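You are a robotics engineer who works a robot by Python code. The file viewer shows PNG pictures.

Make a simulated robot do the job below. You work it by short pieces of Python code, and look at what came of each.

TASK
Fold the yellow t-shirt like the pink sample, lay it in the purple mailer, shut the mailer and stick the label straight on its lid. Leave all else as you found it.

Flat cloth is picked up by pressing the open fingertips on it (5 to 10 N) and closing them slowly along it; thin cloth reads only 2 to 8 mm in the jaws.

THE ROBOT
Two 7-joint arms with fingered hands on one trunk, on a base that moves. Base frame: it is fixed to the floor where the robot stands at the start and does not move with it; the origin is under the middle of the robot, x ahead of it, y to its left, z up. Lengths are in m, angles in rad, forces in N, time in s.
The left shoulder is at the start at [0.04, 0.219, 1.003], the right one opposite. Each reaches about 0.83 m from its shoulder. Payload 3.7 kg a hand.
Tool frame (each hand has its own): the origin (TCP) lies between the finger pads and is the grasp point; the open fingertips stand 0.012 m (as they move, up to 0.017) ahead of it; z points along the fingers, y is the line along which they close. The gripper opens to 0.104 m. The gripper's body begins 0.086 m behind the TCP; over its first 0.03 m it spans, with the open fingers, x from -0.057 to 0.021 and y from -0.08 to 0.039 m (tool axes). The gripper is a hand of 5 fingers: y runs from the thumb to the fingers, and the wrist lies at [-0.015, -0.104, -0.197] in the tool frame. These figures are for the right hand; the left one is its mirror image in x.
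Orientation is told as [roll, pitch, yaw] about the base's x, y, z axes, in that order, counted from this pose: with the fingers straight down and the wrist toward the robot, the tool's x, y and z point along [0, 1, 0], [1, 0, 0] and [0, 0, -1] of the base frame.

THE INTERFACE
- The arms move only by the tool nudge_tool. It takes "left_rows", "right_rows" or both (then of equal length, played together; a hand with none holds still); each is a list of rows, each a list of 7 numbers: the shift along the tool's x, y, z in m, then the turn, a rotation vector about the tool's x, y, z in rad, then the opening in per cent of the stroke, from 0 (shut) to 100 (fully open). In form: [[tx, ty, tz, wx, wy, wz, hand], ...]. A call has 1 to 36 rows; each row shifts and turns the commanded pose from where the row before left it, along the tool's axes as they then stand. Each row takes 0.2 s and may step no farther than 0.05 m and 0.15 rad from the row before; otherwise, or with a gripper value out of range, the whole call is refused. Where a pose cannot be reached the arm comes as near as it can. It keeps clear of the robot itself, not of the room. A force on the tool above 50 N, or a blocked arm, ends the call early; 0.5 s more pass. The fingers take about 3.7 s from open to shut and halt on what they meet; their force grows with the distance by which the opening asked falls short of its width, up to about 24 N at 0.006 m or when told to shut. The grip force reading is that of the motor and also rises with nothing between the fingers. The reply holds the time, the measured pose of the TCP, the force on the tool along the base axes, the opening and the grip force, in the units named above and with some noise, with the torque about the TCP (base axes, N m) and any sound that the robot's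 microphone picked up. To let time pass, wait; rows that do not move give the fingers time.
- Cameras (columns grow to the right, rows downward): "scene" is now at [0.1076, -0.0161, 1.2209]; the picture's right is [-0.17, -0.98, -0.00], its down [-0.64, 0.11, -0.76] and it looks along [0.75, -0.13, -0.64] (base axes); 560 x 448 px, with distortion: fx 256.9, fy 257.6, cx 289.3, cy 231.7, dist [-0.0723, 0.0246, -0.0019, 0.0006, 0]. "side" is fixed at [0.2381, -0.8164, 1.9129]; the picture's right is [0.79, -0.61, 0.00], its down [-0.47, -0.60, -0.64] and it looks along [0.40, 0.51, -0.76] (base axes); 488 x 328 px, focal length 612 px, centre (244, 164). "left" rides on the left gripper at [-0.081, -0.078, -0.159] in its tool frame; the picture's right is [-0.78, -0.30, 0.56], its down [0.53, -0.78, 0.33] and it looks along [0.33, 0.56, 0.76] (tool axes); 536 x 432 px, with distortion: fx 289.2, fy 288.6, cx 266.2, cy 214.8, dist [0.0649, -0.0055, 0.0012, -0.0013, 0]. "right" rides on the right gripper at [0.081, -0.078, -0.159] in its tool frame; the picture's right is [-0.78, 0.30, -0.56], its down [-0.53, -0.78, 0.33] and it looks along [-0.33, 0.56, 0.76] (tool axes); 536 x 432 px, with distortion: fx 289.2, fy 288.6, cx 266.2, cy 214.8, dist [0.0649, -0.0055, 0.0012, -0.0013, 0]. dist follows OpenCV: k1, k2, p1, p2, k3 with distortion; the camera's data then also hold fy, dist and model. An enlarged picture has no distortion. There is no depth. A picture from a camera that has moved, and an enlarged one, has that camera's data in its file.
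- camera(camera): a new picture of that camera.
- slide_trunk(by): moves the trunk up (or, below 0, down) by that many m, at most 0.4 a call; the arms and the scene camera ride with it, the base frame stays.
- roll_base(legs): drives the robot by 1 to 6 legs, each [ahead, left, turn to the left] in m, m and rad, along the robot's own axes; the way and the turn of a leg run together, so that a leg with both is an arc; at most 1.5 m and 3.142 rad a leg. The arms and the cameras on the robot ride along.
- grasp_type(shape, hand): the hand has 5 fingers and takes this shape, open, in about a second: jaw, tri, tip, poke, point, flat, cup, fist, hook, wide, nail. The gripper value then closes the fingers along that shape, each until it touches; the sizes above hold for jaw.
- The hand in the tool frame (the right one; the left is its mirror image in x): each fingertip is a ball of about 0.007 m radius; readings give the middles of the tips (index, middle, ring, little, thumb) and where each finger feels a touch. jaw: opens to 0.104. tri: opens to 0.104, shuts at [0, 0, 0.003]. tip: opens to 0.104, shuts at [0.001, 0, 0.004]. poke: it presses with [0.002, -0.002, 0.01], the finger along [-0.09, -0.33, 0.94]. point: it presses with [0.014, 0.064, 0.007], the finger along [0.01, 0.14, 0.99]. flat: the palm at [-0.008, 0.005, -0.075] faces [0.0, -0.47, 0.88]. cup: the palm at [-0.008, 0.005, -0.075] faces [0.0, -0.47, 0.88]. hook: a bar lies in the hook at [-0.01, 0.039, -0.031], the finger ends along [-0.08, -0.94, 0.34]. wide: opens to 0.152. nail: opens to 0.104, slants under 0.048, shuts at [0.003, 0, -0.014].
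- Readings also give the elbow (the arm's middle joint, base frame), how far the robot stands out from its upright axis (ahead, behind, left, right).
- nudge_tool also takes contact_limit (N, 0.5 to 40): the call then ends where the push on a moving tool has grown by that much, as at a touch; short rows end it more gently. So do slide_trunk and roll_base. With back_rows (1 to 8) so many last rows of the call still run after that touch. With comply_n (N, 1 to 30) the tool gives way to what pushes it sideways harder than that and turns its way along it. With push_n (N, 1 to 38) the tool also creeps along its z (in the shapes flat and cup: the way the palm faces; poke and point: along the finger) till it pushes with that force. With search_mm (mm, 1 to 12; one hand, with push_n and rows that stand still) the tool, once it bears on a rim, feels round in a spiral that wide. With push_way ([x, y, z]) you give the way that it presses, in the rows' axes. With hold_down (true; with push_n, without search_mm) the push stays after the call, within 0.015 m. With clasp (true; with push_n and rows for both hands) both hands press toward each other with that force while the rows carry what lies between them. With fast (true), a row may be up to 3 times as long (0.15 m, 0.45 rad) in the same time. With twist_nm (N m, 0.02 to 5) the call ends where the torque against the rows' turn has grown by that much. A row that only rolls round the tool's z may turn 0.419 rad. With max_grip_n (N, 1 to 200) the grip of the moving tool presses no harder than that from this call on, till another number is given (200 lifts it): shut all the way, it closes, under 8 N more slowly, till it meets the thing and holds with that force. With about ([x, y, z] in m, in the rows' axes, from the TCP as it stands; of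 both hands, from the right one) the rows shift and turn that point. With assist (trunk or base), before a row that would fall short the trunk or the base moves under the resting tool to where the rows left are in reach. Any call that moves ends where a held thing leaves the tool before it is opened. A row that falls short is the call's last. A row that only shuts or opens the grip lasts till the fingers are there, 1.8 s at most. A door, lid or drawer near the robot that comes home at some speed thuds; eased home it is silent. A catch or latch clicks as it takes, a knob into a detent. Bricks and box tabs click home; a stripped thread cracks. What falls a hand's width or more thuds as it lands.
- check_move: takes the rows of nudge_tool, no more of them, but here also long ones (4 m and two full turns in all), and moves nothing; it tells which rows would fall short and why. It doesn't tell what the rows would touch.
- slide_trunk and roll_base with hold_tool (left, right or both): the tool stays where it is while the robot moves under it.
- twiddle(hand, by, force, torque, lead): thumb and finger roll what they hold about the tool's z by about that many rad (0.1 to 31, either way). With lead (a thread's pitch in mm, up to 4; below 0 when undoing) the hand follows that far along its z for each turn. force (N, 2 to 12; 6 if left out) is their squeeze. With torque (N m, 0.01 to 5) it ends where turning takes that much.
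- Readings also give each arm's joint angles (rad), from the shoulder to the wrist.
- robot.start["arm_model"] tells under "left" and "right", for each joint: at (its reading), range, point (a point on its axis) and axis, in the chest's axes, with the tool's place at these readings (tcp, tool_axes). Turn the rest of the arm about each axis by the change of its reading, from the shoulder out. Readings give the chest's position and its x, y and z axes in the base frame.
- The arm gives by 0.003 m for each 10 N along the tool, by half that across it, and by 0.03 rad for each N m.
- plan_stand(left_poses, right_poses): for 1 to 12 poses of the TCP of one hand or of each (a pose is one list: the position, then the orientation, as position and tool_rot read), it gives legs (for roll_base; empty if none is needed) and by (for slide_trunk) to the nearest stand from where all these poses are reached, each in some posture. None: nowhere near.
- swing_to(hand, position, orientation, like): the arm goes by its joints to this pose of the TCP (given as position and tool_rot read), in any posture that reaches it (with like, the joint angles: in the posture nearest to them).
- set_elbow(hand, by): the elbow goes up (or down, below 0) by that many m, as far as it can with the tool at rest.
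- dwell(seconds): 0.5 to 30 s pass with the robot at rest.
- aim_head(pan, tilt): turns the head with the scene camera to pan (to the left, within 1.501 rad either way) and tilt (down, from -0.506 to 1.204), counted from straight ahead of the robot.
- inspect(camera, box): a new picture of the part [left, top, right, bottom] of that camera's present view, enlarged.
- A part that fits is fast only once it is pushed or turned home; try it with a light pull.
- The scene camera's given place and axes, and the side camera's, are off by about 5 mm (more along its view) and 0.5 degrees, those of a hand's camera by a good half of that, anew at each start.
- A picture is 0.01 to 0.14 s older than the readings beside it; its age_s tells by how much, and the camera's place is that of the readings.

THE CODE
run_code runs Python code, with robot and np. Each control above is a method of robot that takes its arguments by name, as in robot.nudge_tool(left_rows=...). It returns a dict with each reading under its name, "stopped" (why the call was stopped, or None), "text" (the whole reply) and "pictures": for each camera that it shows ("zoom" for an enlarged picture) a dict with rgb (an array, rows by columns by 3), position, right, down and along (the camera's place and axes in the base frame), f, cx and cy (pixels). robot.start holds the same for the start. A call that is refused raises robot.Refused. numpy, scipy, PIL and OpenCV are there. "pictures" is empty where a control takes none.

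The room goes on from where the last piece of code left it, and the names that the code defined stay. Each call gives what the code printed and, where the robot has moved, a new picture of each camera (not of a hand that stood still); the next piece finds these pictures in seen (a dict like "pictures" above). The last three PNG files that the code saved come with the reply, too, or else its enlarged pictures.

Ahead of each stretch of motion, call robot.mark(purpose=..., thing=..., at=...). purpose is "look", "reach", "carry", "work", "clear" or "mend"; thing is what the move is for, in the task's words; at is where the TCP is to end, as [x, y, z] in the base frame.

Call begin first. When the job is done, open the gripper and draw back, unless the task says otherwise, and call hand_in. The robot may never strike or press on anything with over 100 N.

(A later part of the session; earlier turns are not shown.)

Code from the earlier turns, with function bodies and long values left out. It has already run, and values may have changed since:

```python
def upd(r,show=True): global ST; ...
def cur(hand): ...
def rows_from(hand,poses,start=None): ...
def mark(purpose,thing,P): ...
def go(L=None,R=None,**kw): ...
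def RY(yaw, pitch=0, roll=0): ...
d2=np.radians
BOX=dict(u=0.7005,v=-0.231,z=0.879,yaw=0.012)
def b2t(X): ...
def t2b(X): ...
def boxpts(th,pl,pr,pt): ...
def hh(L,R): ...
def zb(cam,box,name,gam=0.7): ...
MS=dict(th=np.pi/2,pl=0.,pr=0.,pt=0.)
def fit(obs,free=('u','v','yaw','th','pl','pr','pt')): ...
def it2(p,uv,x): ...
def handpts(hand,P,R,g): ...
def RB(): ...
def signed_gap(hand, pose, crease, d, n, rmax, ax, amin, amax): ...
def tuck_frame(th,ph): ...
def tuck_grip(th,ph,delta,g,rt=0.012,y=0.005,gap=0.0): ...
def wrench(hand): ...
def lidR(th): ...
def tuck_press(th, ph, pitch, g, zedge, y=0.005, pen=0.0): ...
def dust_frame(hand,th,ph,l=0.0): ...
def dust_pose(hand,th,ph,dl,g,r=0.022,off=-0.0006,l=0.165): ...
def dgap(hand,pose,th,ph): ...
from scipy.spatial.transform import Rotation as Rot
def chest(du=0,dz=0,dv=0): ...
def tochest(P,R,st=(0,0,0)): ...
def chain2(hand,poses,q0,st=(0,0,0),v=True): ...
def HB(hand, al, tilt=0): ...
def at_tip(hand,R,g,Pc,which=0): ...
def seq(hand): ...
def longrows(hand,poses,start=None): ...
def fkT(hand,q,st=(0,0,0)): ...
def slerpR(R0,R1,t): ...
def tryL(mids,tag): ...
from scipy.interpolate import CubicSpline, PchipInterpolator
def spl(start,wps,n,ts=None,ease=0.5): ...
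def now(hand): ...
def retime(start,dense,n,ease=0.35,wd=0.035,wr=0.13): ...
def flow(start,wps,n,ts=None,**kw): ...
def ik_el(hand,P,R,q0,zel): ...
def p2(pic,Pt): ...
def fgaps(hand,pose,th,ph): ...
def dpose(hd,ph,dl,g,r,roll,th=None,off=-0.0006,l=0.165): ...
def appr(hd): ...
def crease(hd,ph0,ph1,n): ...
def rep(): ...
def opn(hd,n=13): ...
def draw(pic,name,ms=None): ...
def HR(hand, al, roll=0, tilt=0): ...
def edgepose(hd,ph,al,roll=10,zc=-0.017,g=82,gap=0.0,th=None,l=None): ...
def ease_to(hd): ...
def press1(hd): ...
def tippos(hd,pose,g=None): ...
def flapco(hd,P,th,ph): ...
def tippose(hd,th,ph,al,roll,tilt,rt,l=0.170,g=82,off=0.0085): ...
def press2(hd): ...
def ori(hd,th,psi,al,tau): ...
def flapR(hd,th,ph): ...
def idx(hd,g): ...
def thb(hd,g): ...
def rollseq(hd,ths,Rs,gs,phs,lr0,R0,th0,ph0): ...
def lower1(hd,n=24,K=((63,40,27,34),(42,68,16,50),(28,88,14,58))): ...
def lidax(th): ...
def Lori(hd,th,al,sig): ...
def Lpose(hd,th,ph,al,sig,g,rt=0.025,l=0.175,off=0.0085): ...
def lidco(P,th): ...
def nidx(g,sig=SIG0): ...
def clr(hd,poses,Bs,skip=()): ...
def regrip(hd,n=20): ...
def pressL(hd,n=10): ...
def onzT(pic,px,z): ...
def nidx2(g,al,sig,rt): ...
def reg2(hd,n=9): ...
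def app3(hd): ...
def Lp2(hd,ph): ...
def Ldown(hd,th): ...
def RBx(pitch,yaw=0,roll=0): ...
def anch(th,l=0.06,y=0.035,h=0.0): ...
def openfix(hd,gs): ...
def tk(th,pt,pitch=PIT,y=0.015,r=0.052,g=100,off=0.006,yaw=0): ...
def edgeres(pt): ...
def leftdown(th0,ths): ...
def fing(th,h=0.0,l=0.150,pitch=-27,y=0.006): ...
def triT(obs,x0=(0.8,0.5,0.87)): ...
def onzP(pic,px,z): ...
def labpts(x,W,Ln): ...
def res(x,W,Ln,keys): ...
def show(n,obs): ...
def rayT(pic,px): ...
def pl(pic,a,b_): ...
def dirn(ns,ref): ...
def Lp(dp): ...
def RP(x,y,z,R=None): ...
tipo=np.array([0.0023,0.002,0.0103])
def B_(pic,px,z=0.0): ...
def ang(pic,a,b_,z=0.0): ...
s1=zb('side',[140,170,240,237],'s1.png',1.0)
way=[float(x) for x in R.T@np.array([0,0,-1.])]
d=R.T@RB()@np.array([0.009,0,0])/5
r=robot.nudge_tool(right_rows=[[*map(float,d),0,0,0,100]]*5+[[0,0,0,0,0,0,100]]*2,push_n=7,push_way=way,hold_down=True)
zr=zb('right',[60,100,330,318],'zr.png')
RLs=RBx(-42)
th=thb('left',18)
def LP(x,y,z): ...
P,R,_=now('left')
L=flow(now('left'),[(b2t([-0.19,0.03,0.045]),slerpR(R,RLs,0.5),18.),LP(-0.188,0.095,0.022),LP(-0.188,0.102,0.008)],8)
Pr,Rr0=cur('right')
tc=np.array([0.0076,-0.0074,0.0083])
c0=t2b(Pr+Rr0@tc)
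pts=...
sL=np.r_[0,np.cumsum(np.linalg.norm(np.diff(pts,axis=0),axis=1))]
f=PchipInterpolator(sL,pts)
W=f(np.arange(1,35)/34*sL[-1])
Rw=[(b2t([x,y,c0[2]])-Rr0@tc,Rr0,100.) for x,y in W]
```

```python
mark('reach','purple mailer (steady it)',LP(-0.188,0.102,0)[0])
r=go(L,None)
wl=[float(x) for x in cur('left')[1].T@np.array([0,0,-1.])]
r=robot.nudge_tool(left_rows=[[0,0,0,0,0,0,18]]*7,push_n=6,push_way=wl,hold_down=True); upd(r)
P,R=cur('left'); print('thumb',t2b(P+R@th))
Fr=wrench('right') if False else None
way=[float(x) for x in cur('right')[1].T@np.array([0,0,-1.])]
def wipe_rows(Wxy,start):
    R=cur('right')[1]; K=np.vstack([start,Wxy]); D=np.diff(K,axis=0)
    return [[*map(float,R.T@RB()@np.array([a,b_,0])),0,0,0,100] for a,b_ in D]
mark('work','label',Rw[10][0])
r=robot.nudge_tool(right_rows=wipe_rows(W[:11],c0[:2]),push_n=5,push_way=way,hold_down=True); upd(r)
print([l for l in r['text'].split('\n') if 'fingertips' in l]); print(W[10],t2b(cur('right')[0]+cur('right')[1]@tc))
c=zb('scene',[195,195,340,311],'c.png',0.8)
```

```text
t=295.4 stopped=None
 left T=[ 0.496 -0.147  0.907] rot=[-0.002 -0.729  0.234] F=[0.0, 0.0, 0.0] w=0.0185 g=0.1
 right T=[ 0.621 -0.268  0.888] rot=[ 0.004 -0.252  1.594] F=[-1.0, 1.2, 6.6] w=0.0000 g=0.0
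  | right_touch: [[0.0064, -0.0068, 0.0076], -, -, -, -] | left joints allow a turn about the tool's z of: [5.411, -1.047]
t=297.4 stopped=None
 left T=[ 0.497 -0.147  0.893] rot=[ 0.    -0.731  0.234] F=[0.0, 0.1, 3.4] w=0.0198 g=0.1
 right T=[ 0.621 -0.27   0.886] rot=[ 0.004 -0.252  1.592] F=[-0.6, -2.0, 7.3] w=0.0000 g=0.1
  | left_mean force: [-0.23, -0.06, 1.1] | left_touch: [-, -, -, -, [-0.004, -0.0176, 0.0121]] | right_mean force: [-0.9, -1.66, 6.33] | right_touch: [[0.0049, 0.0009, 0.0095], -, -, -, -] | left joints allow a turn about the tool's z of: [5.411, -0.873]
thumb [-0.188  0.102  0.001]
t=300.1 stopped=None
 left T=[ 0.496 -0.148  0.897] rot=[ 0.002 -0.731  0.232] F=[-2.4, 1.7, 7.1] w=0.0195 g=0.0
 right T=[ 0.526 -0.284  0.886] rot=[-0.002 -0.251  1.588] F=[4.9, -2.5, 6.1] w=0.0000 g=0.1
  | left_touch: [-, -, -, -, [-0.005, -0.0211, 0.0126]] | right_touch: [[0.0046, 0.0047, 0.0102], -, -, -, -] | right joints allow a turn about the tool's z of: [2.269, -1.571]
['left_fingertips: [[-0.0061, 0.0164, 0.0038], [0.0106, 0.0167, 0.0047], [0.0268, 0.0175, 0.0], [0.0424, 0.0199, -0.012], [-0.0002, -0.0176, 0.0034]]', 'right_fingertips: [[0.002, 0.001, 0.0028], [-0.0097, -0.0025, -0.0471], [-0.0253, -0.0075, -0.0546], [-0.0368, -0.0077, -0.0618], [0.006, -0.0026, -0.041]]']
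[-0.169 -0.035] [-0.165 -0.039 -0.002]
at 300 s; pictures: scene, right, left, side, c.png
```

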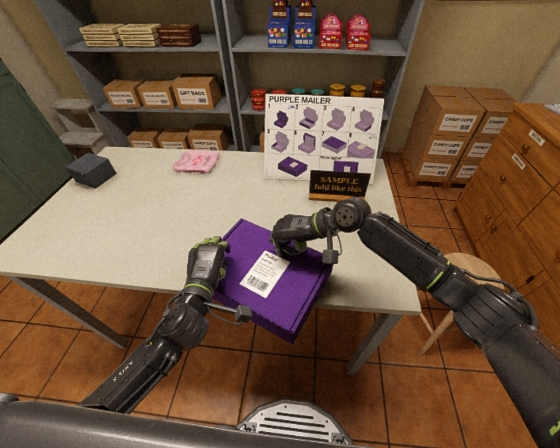

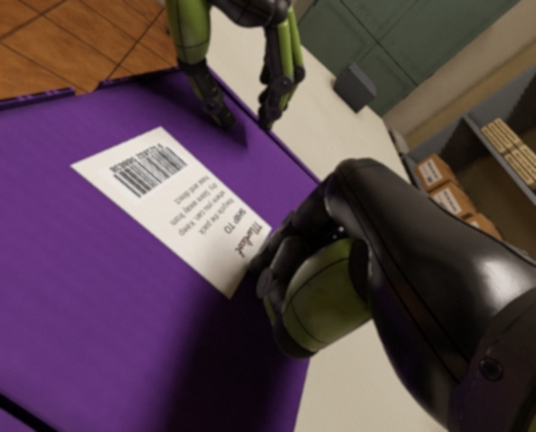

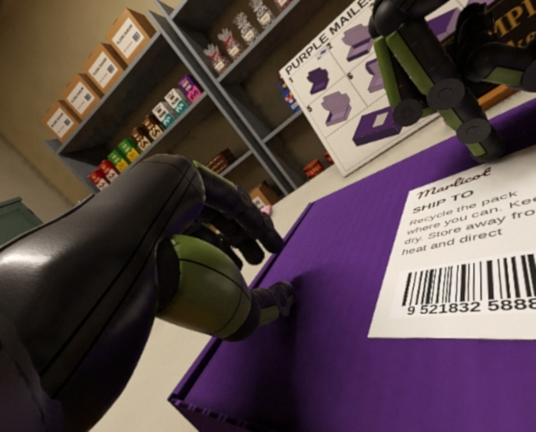

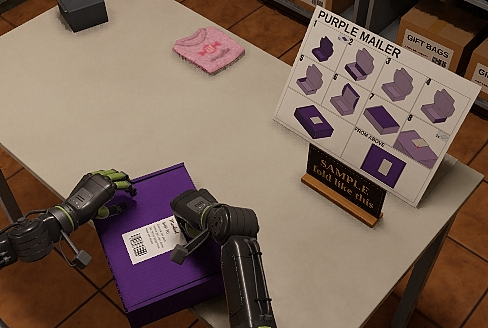

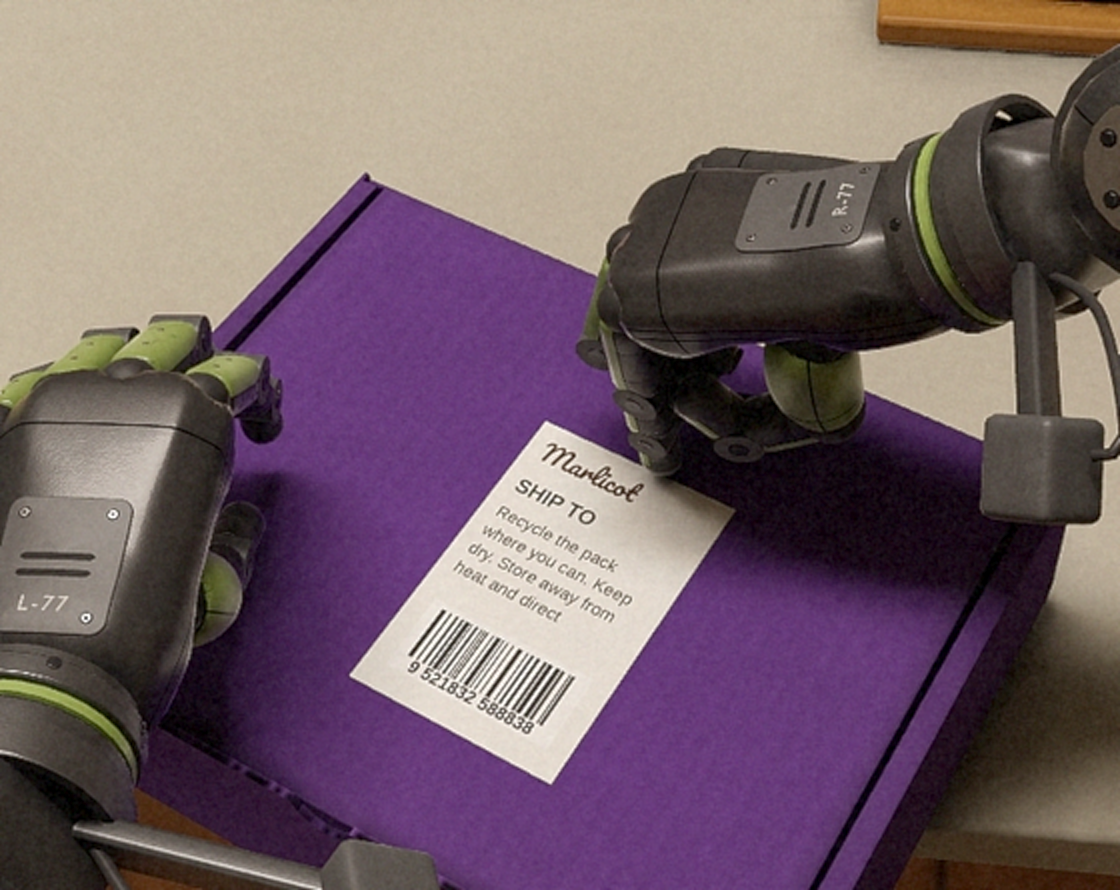

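```python
c=zb('scene',[175,200,355,344],'c.png',0.8)
b=zb('side',[70,150,270,328],'b.png',0.9)
BOX0=dict(BOX)
print(r['text'])
```

```text
clock: 300.1
left_position: [0.5145, -0.059, 0.8968]
left_tool_rot: [0.002, -0.731, 0.232]
left_wrist_force: [-2.4, 1.7, 7.1]
left_still pressing with: 6
left_wrist_torque: [0.0, 0.12, -0.01]
left_gripper_width: 0.0195
left_grasp_force: 0.0
left_shape: jaw
left_fingertips: [[-0.0061, 0.0164, 0.0038], [0.0106, 0.0167, 0.0047], [0.0268, 0.0175, 0.0], [0.0424, 0.0199, -0.012], [-0.0002, -0.0176, 0.0034]]
left_touch: [-, -, -, -, [-0.005, -0.0211, 0.0126]]
left_joint angles: [-0.204, 0.522, -0.394, 2.192, -0.682, -0.77, 1.07]
left_elbow: [0.0399, 0.0241, 0.9368]
right_position: [0.5677, -0.1876, 0.8865]
right_tool_rot: [-0.002, -0.251, 1.588]
right_wrist_force: [4.9, -2.5, 6.1]
right_still pressing with: 5
right_wrist_torque: [-0.08, -0.02, -0.02]
right_gripper_width: 0.0
right_grasp_force: 0.1
right_shape: poke
right_fingertips: [[0.002, 0.001, 0.0028], [-0.0097, -0.0025, -0.0471], [-0.0253, -0.0075, -0.0546], [-0.0368, -0.0077, -0.0618], [0.006, -0.0026, -0.041]]
right_touch: [[0.0046, 0.0047, 0.0102], -, -, -, -]
right_joint angles: [0.895, 0.309, -1.07, 1.431, 1.389, -0.923, -0.648]
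right_elbow: [0.4331, -0.5879, 1.029]
right joints allow a turn about the tool's z of: [2.269, -1.571]
trunk travel left (down, up): [-0.451, 0.021]
robot x, y, heading: [0.1048, -0.3408, 0.173]
stands out: [0.55, 0.31, 0.44, 0.38]
chest position: [0.1019, -0.3413, 1.2134]
chest axes: [[0.9857, 0.1685, -0.0006], [-0.1685, 0.9857, -0.0001], [0.0006, 0.0002, 1.0]]
head pan, tilt: [0.099, 0.85]
at 300 s; pictures: c.png, b.png
```

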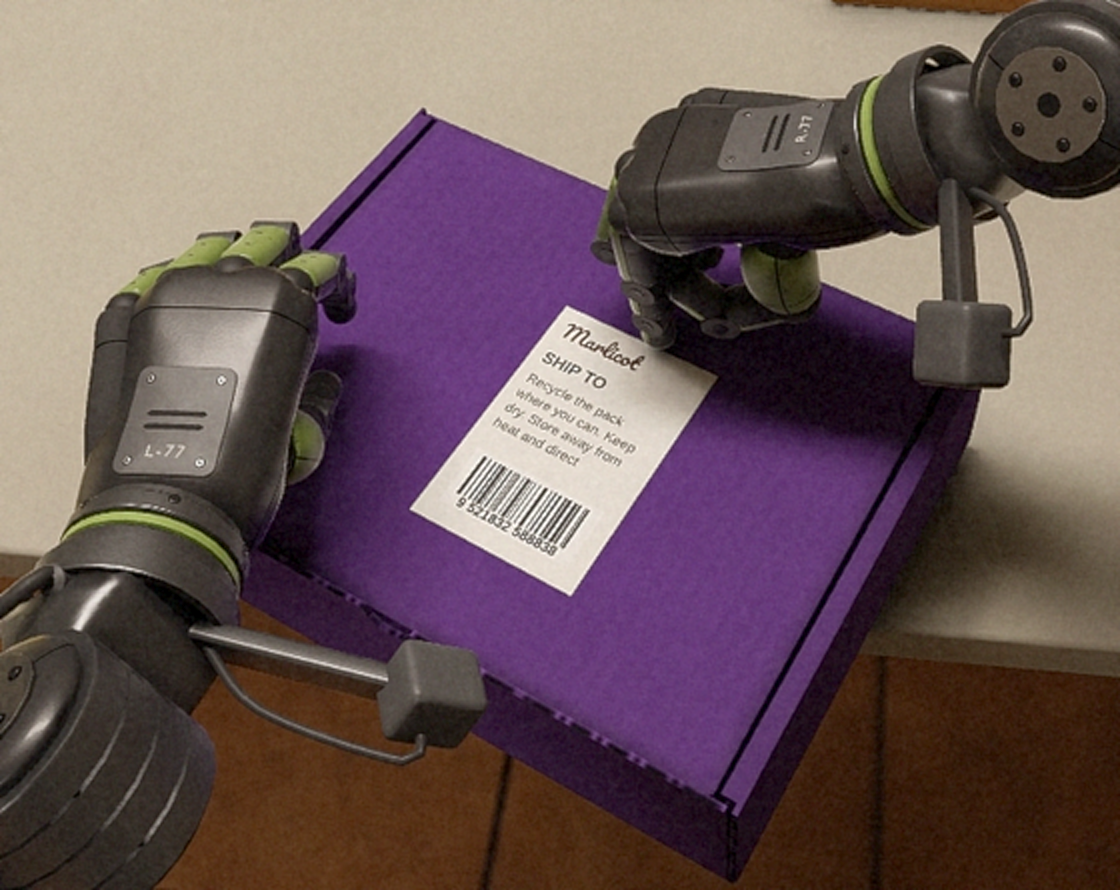

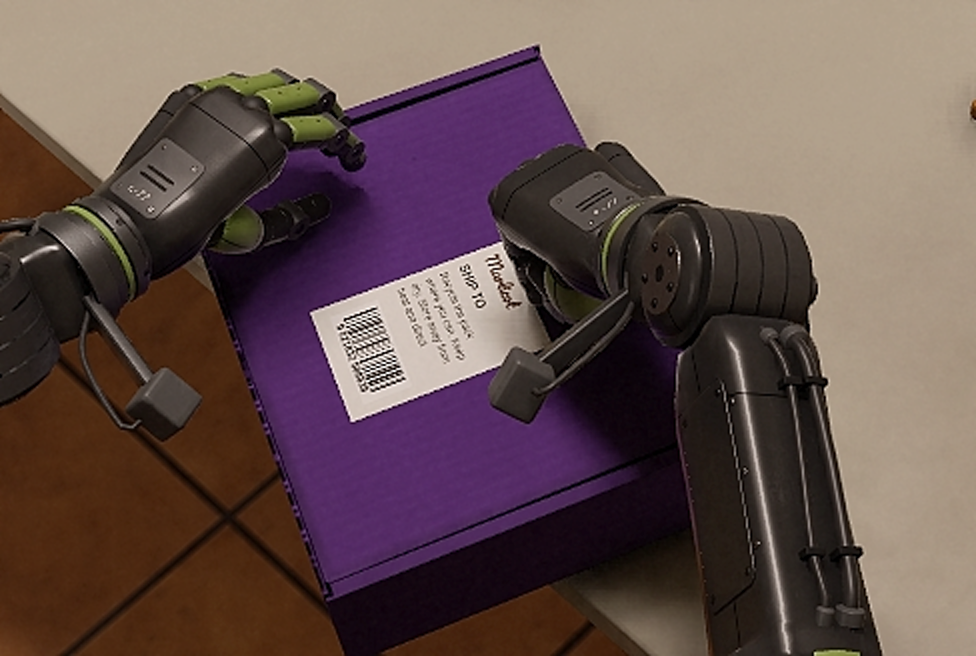

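```python
fit([(c,'BLt',(421,110)),(c,'FRt',(733,810)),(c,'FRb',(733,880)),(b,'BLt',(538,45)),(b,'FRt',(327,600))],free=('u','v','yaw'))
print('edge',onzP(c,(870,623),0.802),onzP(c,(1120,646),0.802),onzP(c,(0,553),0.802),onzP(b,(565,580),0.802))
print('centre',b2t([-0.111,0,0]),'corners',[np.round(b2t(x)[:2],3) for x in ([0,.148,0],[0,-.148,0],[-.222,-.148,0],[-.222,.148,0])])
for px in ((567,306),(718,377),(571,596),(410,511)): print(B_(c,px,0.001))
P,R=cur('right'); print('right contact',P+R@np.array([0.0046,0.0047,0.0102]),t2b(P+R@np.array([0.0046,0.0047,0.0102])))
P,R=cur('left'); print('left contact',P+R@np.array([-0.005,-0.0211,0.0126]),t2b(P+R@np.array([-0.005,-0.0211,0.0126])))
print(BOX0)
```

```text
u 0.5958 v -0.2897 yaw -23.7 | th 0.0 pl 90.0 pr 90.0 pt 90.0 {'BLt0': 0.9, 'FRt1': 2.4, 'FRb2': 2.2, 'BLt3': 2.0, 'FRt4': 3.8}
edge [ 0.445 -0.384  0.802] [ 0.445 -0.49   0.802] [ 0.442 -0.003  0.802] [ 0.44  -0.389  0.802]
centre [ 0.494 -0.245  0.879] corners [array([ 0.655, -0.154]), array([ 0.536, -0.425]), array([ 0.333, -0.336]), array([ 0.452, -0.065])]
[-0.067  0.02   0.001]
[-0.068 -0.055  0.001]
[-0.182 -0.055  0.001]
[-0.182  0.019  0.001]
right contact [ 0.523 -0.276  0.878] [-0.072 -0.017 -0.001]
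left contact [ 0.489 -0.153  0.873] [-0.152  0.082 -0.006]
{'u': 0.6804293487864649, 'v': -0.23878079663726726, 'z': 0.879, 'yaw': 0.05975185274722055}
at 300 s; pictures: none, as the robot has not moved
```

```python
def simpush(com,yaw,path,rho,mu,rf=0.0085):
    com=np.array(com,float); out=[]
    for a,b_ in zip(path[:-1],path[1:]):
        for t in np.linspace(0,1,40)[1:]:
            p=a+(b_-a)*t; dv=(b_-a)/39
            Rm=np.array([[np.cos(yaw),-np.sin(yaw)],[np.sin(yaw),np.cos(yaw)]]); q=Rm.T@(p-com); pen=q[0]+rf+0.111
            if pen<=0: continue
            v=Rm.T@dv; v=v*min(1,pen/max(v[0],1e-9)); rx,ry=-0.111,q[1]
            M=np.eye(2)+np.outer([-ry,rx],[-ry,rx])/rho**2; f=np.linalg.solve(M,v)
            if abs(f[1])>mu*f[0]:
                f=np.array([1,np.sign(f[1])*mu]); f=f*v[0]/(M@f)[0]
            com=com+Rm@f; yaw+=(rx*f[1]-ry*f[0])/rho**2
        out.append((np.round(com,3),round(np.degrees(yaw),1),round(q[1],3)))
    return out
com=b2t([-0.111,0,0])[:2]
for d in (0.10,0.12):
    a=b2t([-0.25,-d,0])[:2]
    for end in ([0.468,-0.365],[0.468,-0.385]):
        e=np.array(end); path=[a,a+(e-a)*0.6,e]
        for rho in (0.1,0.17): print(d,end,rho,simpush(com,BOX['yaw'],path,rho,0.42))
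```

```text
0.1 [0.468, -0.365] 0.1 [(array([ 0.541, -0.245]), np.float64(-6.1), np.float64(-0.101)), (array([ 0.567, -0.247]), np.float64(10.7), np.float64(-0.099))]
0.1 [0.468, -0.365] 0.17 [(array([ 0.55, -0.26]), np.float64(-12.9), np.float64(-0.102)), (array([ 0.592, -0.272]), np.float64(-2.9), np.float64(-0.1))]
0.1 [0.468, -0.385] 0.1 [(array([ 0.537, -0.249]), np.float64(-3.4), np.float64(-0.103)), (array([ 0.558, -0.255]), np.float64(13.9), np.float64(-0.106))]
0.1 [0.468, -0.385] 0.17 [(array([ 0.548, -0.266]), np.float64(-11.1), np.float64(-0.104)), (array([ 0.587, -0.283]), np.float64(0.1), np.float64(-0.103))]
0.12 [0.468, -0.365] 0.1 [(array([ 0.54, -0.24]), np.float64(-6.4), np.float64(-0.113)), (array([ 0.568, -0.236]), np.float64(9.5), np.float64(-0.111))]
0.12 [0.468, -0.365] 0.17 [(array([ 0.552, -0.251]), np.float64(-13.2), np.float64(-0.119)), (array([ 0.595, -0.255]), np.float64(-3.6), np.float64(-0.118))]
0.12 [0.468, -0.385] 0.1 [(array([ 0.537, -0.243]), np.float64(-4.5), np.float64(-0.119)), (array([ 0.559, -0.245]), np.float64(12.6), np.float64(-0.118))]
0.12 [0.468, -0.385] 0.17 [(array([ 0.549, -0.257]), np.float64(-11.5), np.float64(-0.121)), (array([ 0.589, -0.267]), np.float64(-0.6), np.float64(-0.12))]
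at 300 s; pictures: none, as the robot has not moved
```

```python
tipc=np.array([0.0023,0.0037,0.0035])
Pr,Rr0=cur('right'); t0=Pr+Rr0@tipc
def RT(u,v,z,R=None):
    R=Rr0 if R is None else R
    return (np.array([u,v,z])-R@tipc,R,100.)
a=b2t([-0.25,-0.107,0])[:2]; e=np.array([0.468,-0.362]); m=a+(e-a)*0.6
a_out=b2t([-0.256,-0.105,0])[:2]; over=b2t([-0.225,-0.09,0])[:2]
print(a,m)
Rr=flow(now('right'),[RT(t0[0]-0.004,t0[1],0.906),RT(t0[0]-0.06,t0[1]-0.005,0.925),RT(*over,0.922),RT(*a_out,0.895),RT(*a,0.858)],13)
Pl,Rl,_=now('left')
Lrest=(np.array([0.515,-0.045,0.985]),Rl,50.)
L=flow(now('left'),[(Pl+[0,0.002,0.025],Rl,18.),(Pl+[0.008,0.05,0.07],Rl,34.),Lrest],10); L+= [L[-1]]*3
push=spl(Rr[-1],[RT(*m,0.858)],10,ease=0.5)
B=boxpts(**MS)
clr('left',L[1:],B); hh(L,[(p[0],p[1],0.) for p in Rr])
print([np.round(t2b(p[0]+p[1]@tipc),3) for p in Rr])
print(robot.check_move(left_rows=rows_from('left',L+[L[-1]]*10),right_rows=rows_from('right',Rr+push))['text'].split('\n')[:3])
```

```text
[ 0.324 -0.287] [ 0.41  -0.332]
left {'lid': (0.0198, 'thumb tip', 0)}
hand-hand (np.float64(0.08), 'camera', 'index base')
[array([-0.071, -0.019,  0.02 ]), array([-0.08 , -0.024,  0.034]), array([-0.097, -0.034,  0.042]), array([-0.116, -0.045,  0.046]), array([-0.139, -0.054,  0.046]), array([-0.162, -0.064,  0.045]), array([-0.186, -0.074,  0.045]), array([-0.209, -0.083,  0.044]), array([-0.232, -0.093,  0.042]), array([-0.249, -0.101,  0.03 ]), array([-0.256, -0.105,  0.012]), array([-0.254, -0.107, -0.006]), array([-0.25 , -0.107, -0.021])]
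['every row is in reach', 'left fingertips at the last pose, as now bent (base frame): [[0.531, 0.043, 0.99], [0.527, 0.06, 0.99], [0.522, 0.075, 0.994], [0.512, 0.089, 1.004], [0.505, 0.043, 0.968]]', 'right fingertips at the last pose, as now bent (base frame): [[0.459, -0.258, 0.855], [0.471, -0.274, 0.902], [0.487, -0.279, 0.909], [0.499, -0.282, 0.916], [0.456, -0.272, 0.897]]']
at 300 s; pictures: scene, side
```

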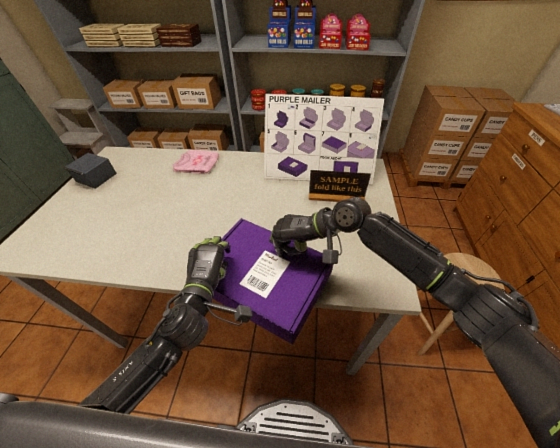

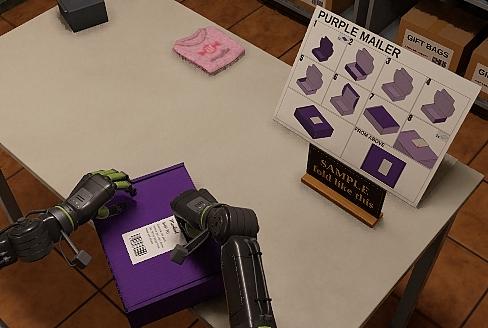

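```python
Rpush=Rot.from_rotvec([0,0,d2(-6)]).as_matrix()@Rot.from_rotvec([0,d2(-11),0]).as_matrix()@Rr0
ZP=0.8655
Rr=flow(now('right'),[RT(t0[0]-0.004,t0[1],0.906),RT(t0[0]-0.06,t0[1]-0.005,0.925,slerpR(Rr0,Rpush,0.3)),RT(*over,0.922,slerpR(Rr0,Rpush,0.9)),RT(*a_out,0.897,Rpush),RT(*a,ZP,Rpush)],13)
push=spl(Rr[-1],[RT(*m,ZP,Rpush)],11,ease=0.5)
ck=robot.check_move(left_rows=rows_from('left',L+[L[-1]]*11),right_rows=rows_from('right',Rr+push))['text'].split('\n')[0]; print(ck)
if 'every row' in ck:
    mark('mend','purple mailer',push[-1][0])
    r=go(L,Rr)
    c=zb('scene',[175,200,355,344],'c.png',0.8)
    b=zb('side',[70,150,270,328],'b.png',0.9)
```

```text
every row is in reach
t=303.2 stopped=None
 left T=[ 0.515 -0.044  0.982] rot=[-0.002 -0.73   0.236] F=[0.0, 0.0, -0.2] w=0.0508 g=0.1
 right T=[ 0.321 -0.291  0.865] rot=[-0.196 -0.272  1.543] F=[-0.3, 0.3, 0.4] w=0.0000 g=0.1
  | left joints allow a turn about the tool's z of: [0.873, -1.92] | right joints allow a turn about the tool's z of: [1.222, -4.363]
at 303 s; pictures: scene, right, left, side, c.png, b.png
```

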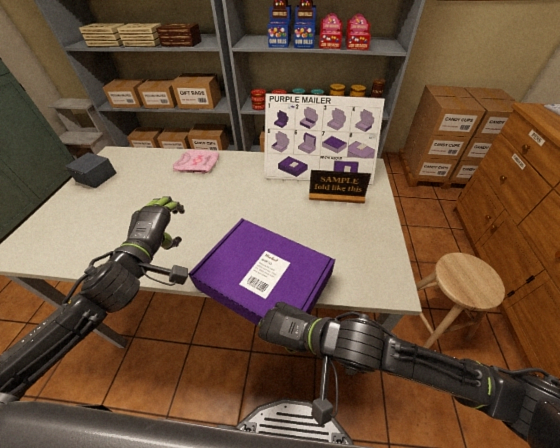

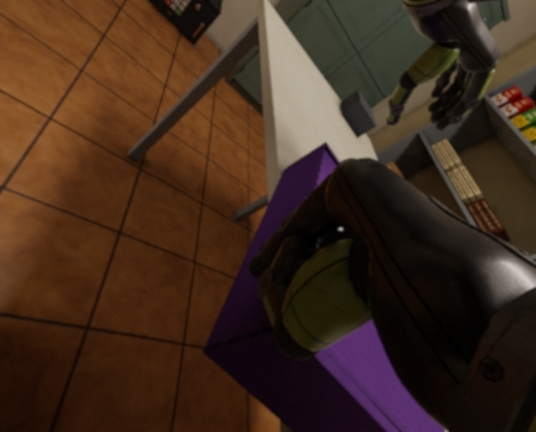

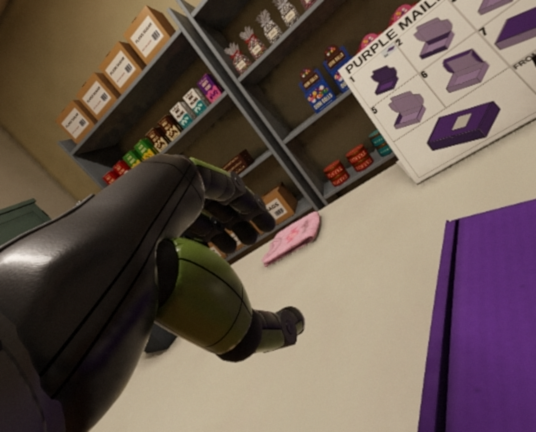

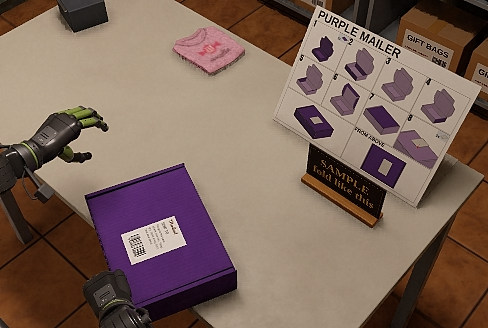

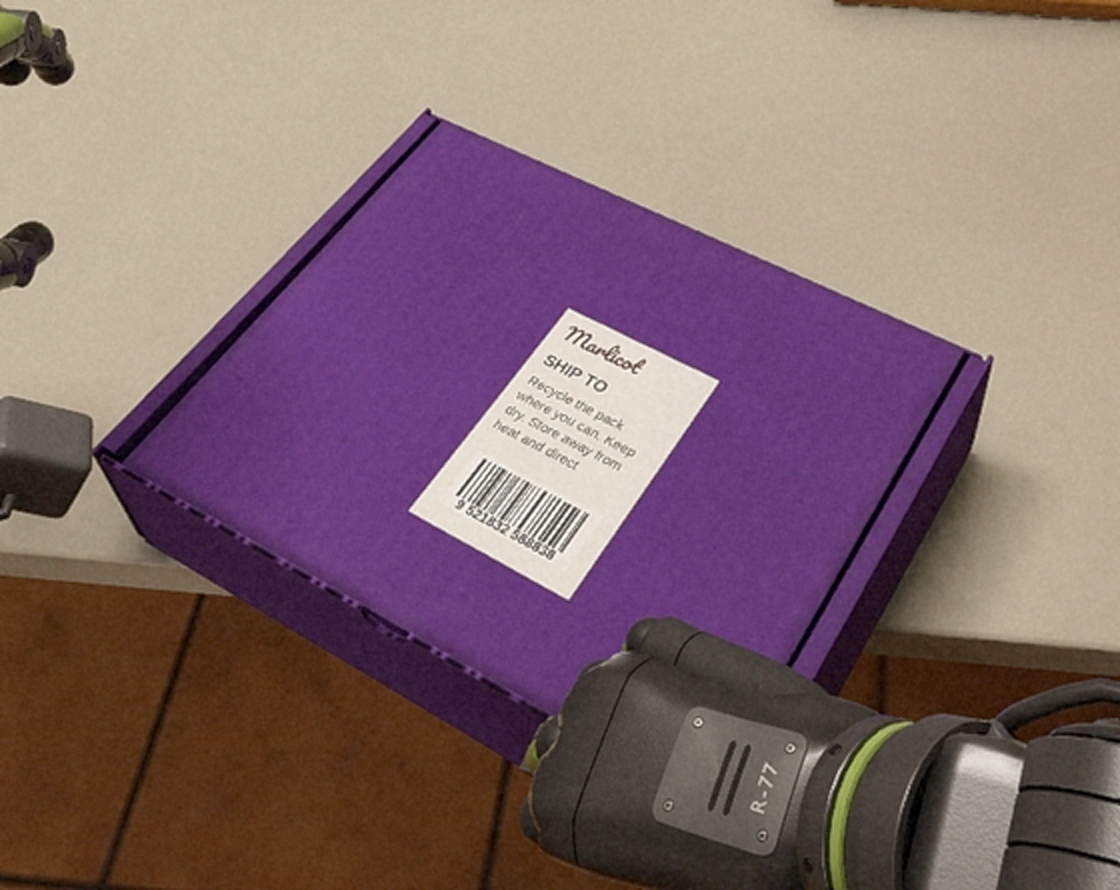

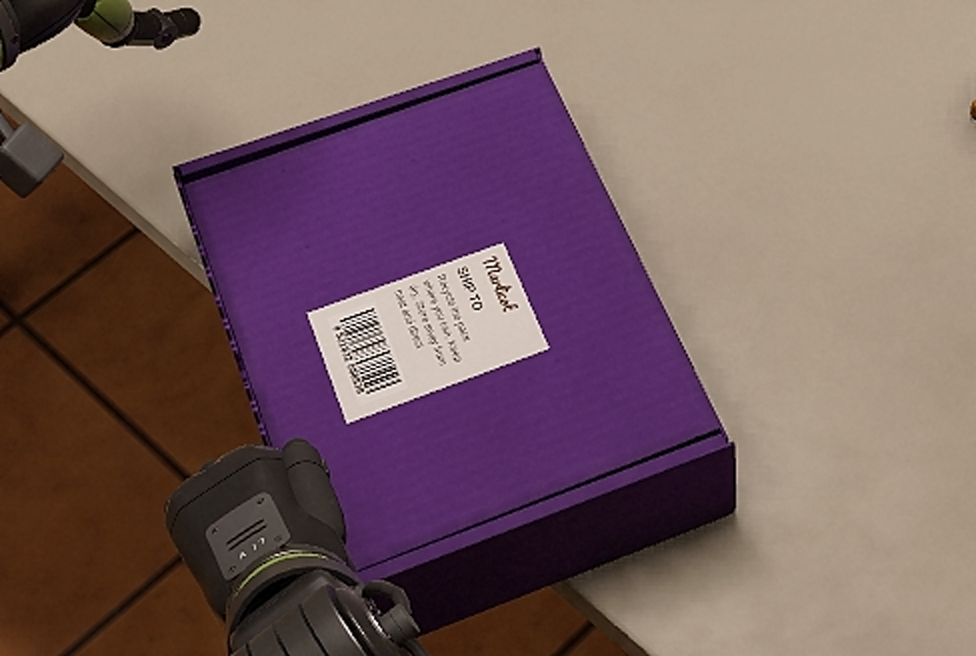

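```python
P,R=cur('right'); print(P+R@tipc)
push=spl(now('right'),[RT(*m,ZP,Rpush)],11,ease=0.5)
r=go(None,push)
c=zb('scene',[175,190,355,334],'c.png',0.8)
b=zb('side',[80,130,290,320],'b.png',0.9)
```

```text
[ 0.32  -0.286  0.862]
t=305.9 stopped=None
 left T=[ 0.516 -0.044  0.982] rot=[-0.002 -0.73   0.236] F=[-0.2, -0.1, -0.3] w=0.0508 g=0.1
 right T=[ 0.411 -0.338  0.869] rot=[-0.201 -0.279  1.534] F=[-0.9, 0.3, 0.1] w=0.0000 g=0.1
  | right_touch: [[-0.0026, 0.002, 0.009], -, -, -, -] | right joints allow a turn about the tool's z of: [1.745, -4.538]
at 306 s; pictures: scene, right, side, c.png, b.png
```

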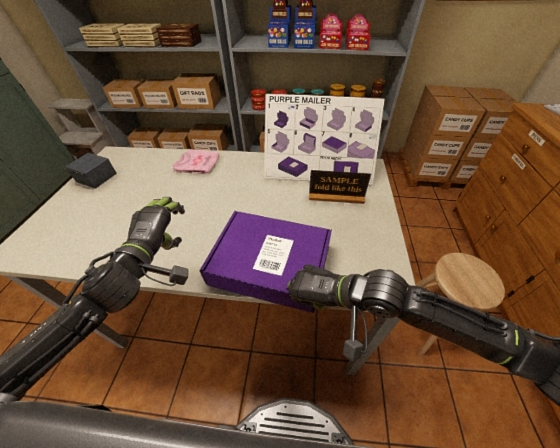

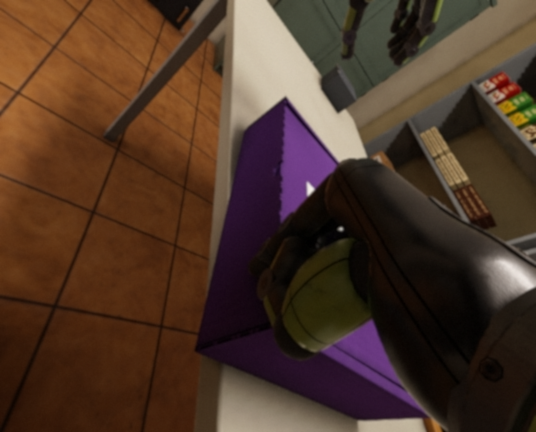

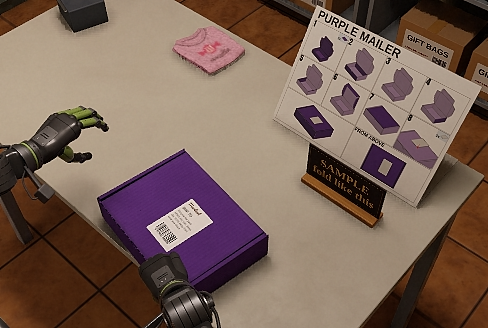

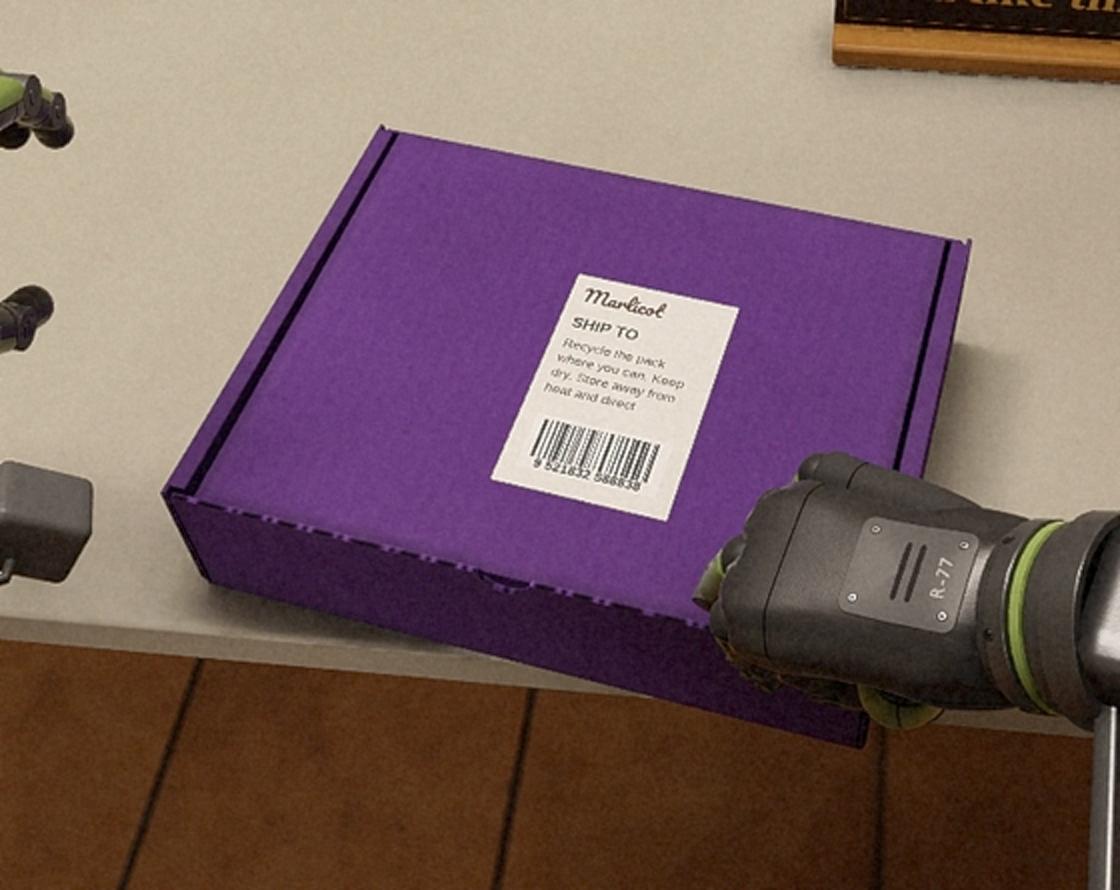

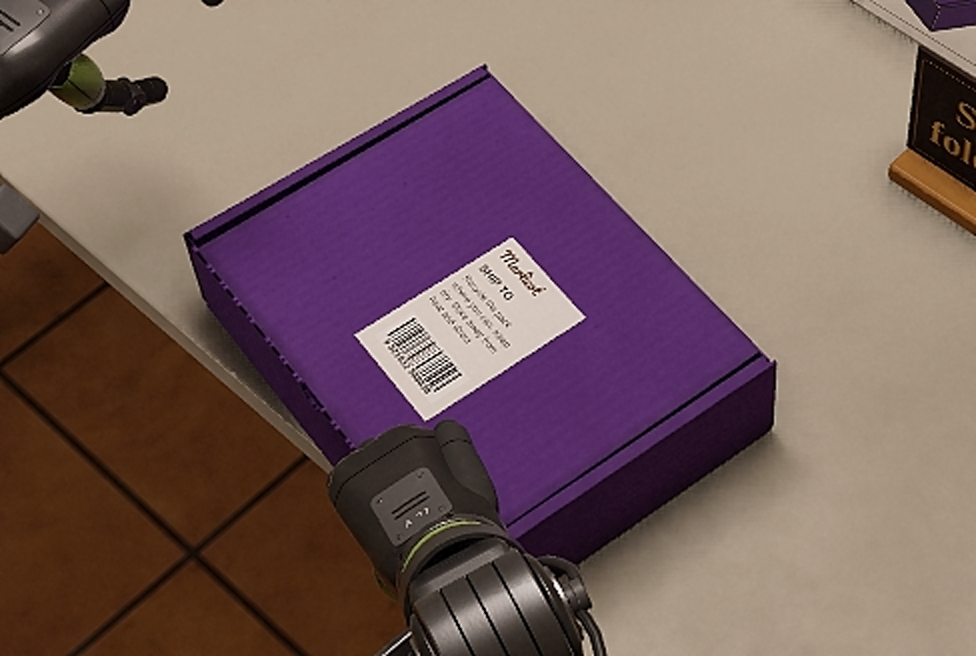

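```python
fit([(c,'BLt',(382,126)),(c,'BRt',(971,241)),(c,'FLt',(163,493)),(c,'FRb',(862,747)),(b,'BLt',(485,65)),(b,'BRt',(776,362)),(b,'FLt',(184,235))],free=('u','v','yaw'))
com=b2t([-0.111,0,0])[:2]; P,R=cur('right'); tp=P+R@tipc; print(com,tp,t2b(tp))
st=b2t([-0.222-0.0085,t2b(tp)[1]-0.005,0])[:2]
for dv in (-0.015,0,0.015):
    for du in (0.055,0.07):
        print(du,dv,[simpush(com,BOX['yaw'],[st,st+[du,dv]],rho,0.42) for rho in (0.11,0.14)])
```

```text
u 0.6592 v -0.2732 yaw -9.5 | th 0.0 pl 90.0 pr 90.0 pt 90.0 {'BLt0': 1.4, 'BRt1': 1.0, 'FLt2': 2.2, 'FRb3': 2.4, 'BLt4': 1.7, 'BRt5': 2.0, 'FLt6': 2.8}
[ 0.55  -0.255] [ 0.41  -0.333  0.866] [-0.235 -0.1   -0.013]
0.055 -0.015 [[(array([ 0.585, -0.246]), np.float64(1.9), np.float64(-0.104))], [(array([ 0.589, -0.25 ]), np.float64(-0.2), np.float64(-0.104))]]
0.07 -0.015 [[(array([ 0.595, -0.242]), np.float64(4.5), np.float64(-0.104))], [(array([ 0.601, -0.246]), np.float64(1.9), np.float64(-0.104))]]
0.055 0 [[(array([ 0.589, -0.242]), np.float64(0.1), np.float64(-0.097))], [(array([ 0.593, -0.242]), np.float64(-2.5), np.float64(-0.102))]]
0.07 0 [[(array([ 0.599, -0.237]), np.float64(2.6), np.float64(-0.096))], [(array([ 0.605, -0.238]), np.float64(-0.5), np.float64(-0.102))]]
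0.055 0.015 [[(array([ 0.59 , -0.242]), np.float64(-0.9), np.float64(-0.084))], [(array([ 0.594, -0.242]), np.float64(-3.4), np.float64(-0.089))]]
0.07 0.015 [[(array([ 0.602, -0.237]), np.float64(1.4), np.float64(-0.084))], [(array([ 0.606, -0.237]), np.float64(-1.6), np.float64(-0.09))]]
at 306 s; pictures: none, as the robot has not moved
```

```python
Rd=RY(d2(80),d2(-18),0); print(np.round(Rd,2),np.round(Rr0,2))
e=tp[:2]+[0.058,-0.014]
push=spl(now('right'),[RT(*e,0.865,Rpush)],8,ease=0.6)
up=flow(push[-1],[RT(e[0]-0.008,e[1]+0.002,0.868,Rpush),RT(e[0]-0.008,e[1]+0.008,0.898,Rpush),RT(e[0]+0.03,e[1]+0.04,0.917,slerpR(Rpush,Rd,0.6)),RT(0.537,-0.278,0.905,Rd)],9)
mark('mend','purple mailer',push[-1][0])
r=go(None,push+up)
c=zb('scene',[175,180,355,324],'c.png',0.8)
b=zb('side',[80,120,300,320],'b.png',0.9)
zr=zb('right',[60,100,400,374],'zr.png')
```

```text
[[-0.98  0.17  0.05]
 [ 0.17  0.94  0.3 ]
 [ 0.    0.31 -0.95]] [[-0.99  0.15  0.04]
 [ 0.16  0.96  0.24]
 [-0.    0.25 -0.97]]
t=310.4 stopped=None
 left T=[ 0.516 -0.044  0.982] rot=[-0.002 -0.73   0.236] F=[-0.2, -0.1, -0.3] w=0.0508 g=0.0
 right T=[ 0.538 -0.284  0.906] rot=[ 0.002 -0.312  1.566] F=[-0.3, 0.2, 0.2] w=0.0000 g=0.1
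  | right joints allow a turn about the tool's z of: [2.443, -1.571]
at 310 s; pictures: scene, right, side, c.png, b.png, zr.png
```

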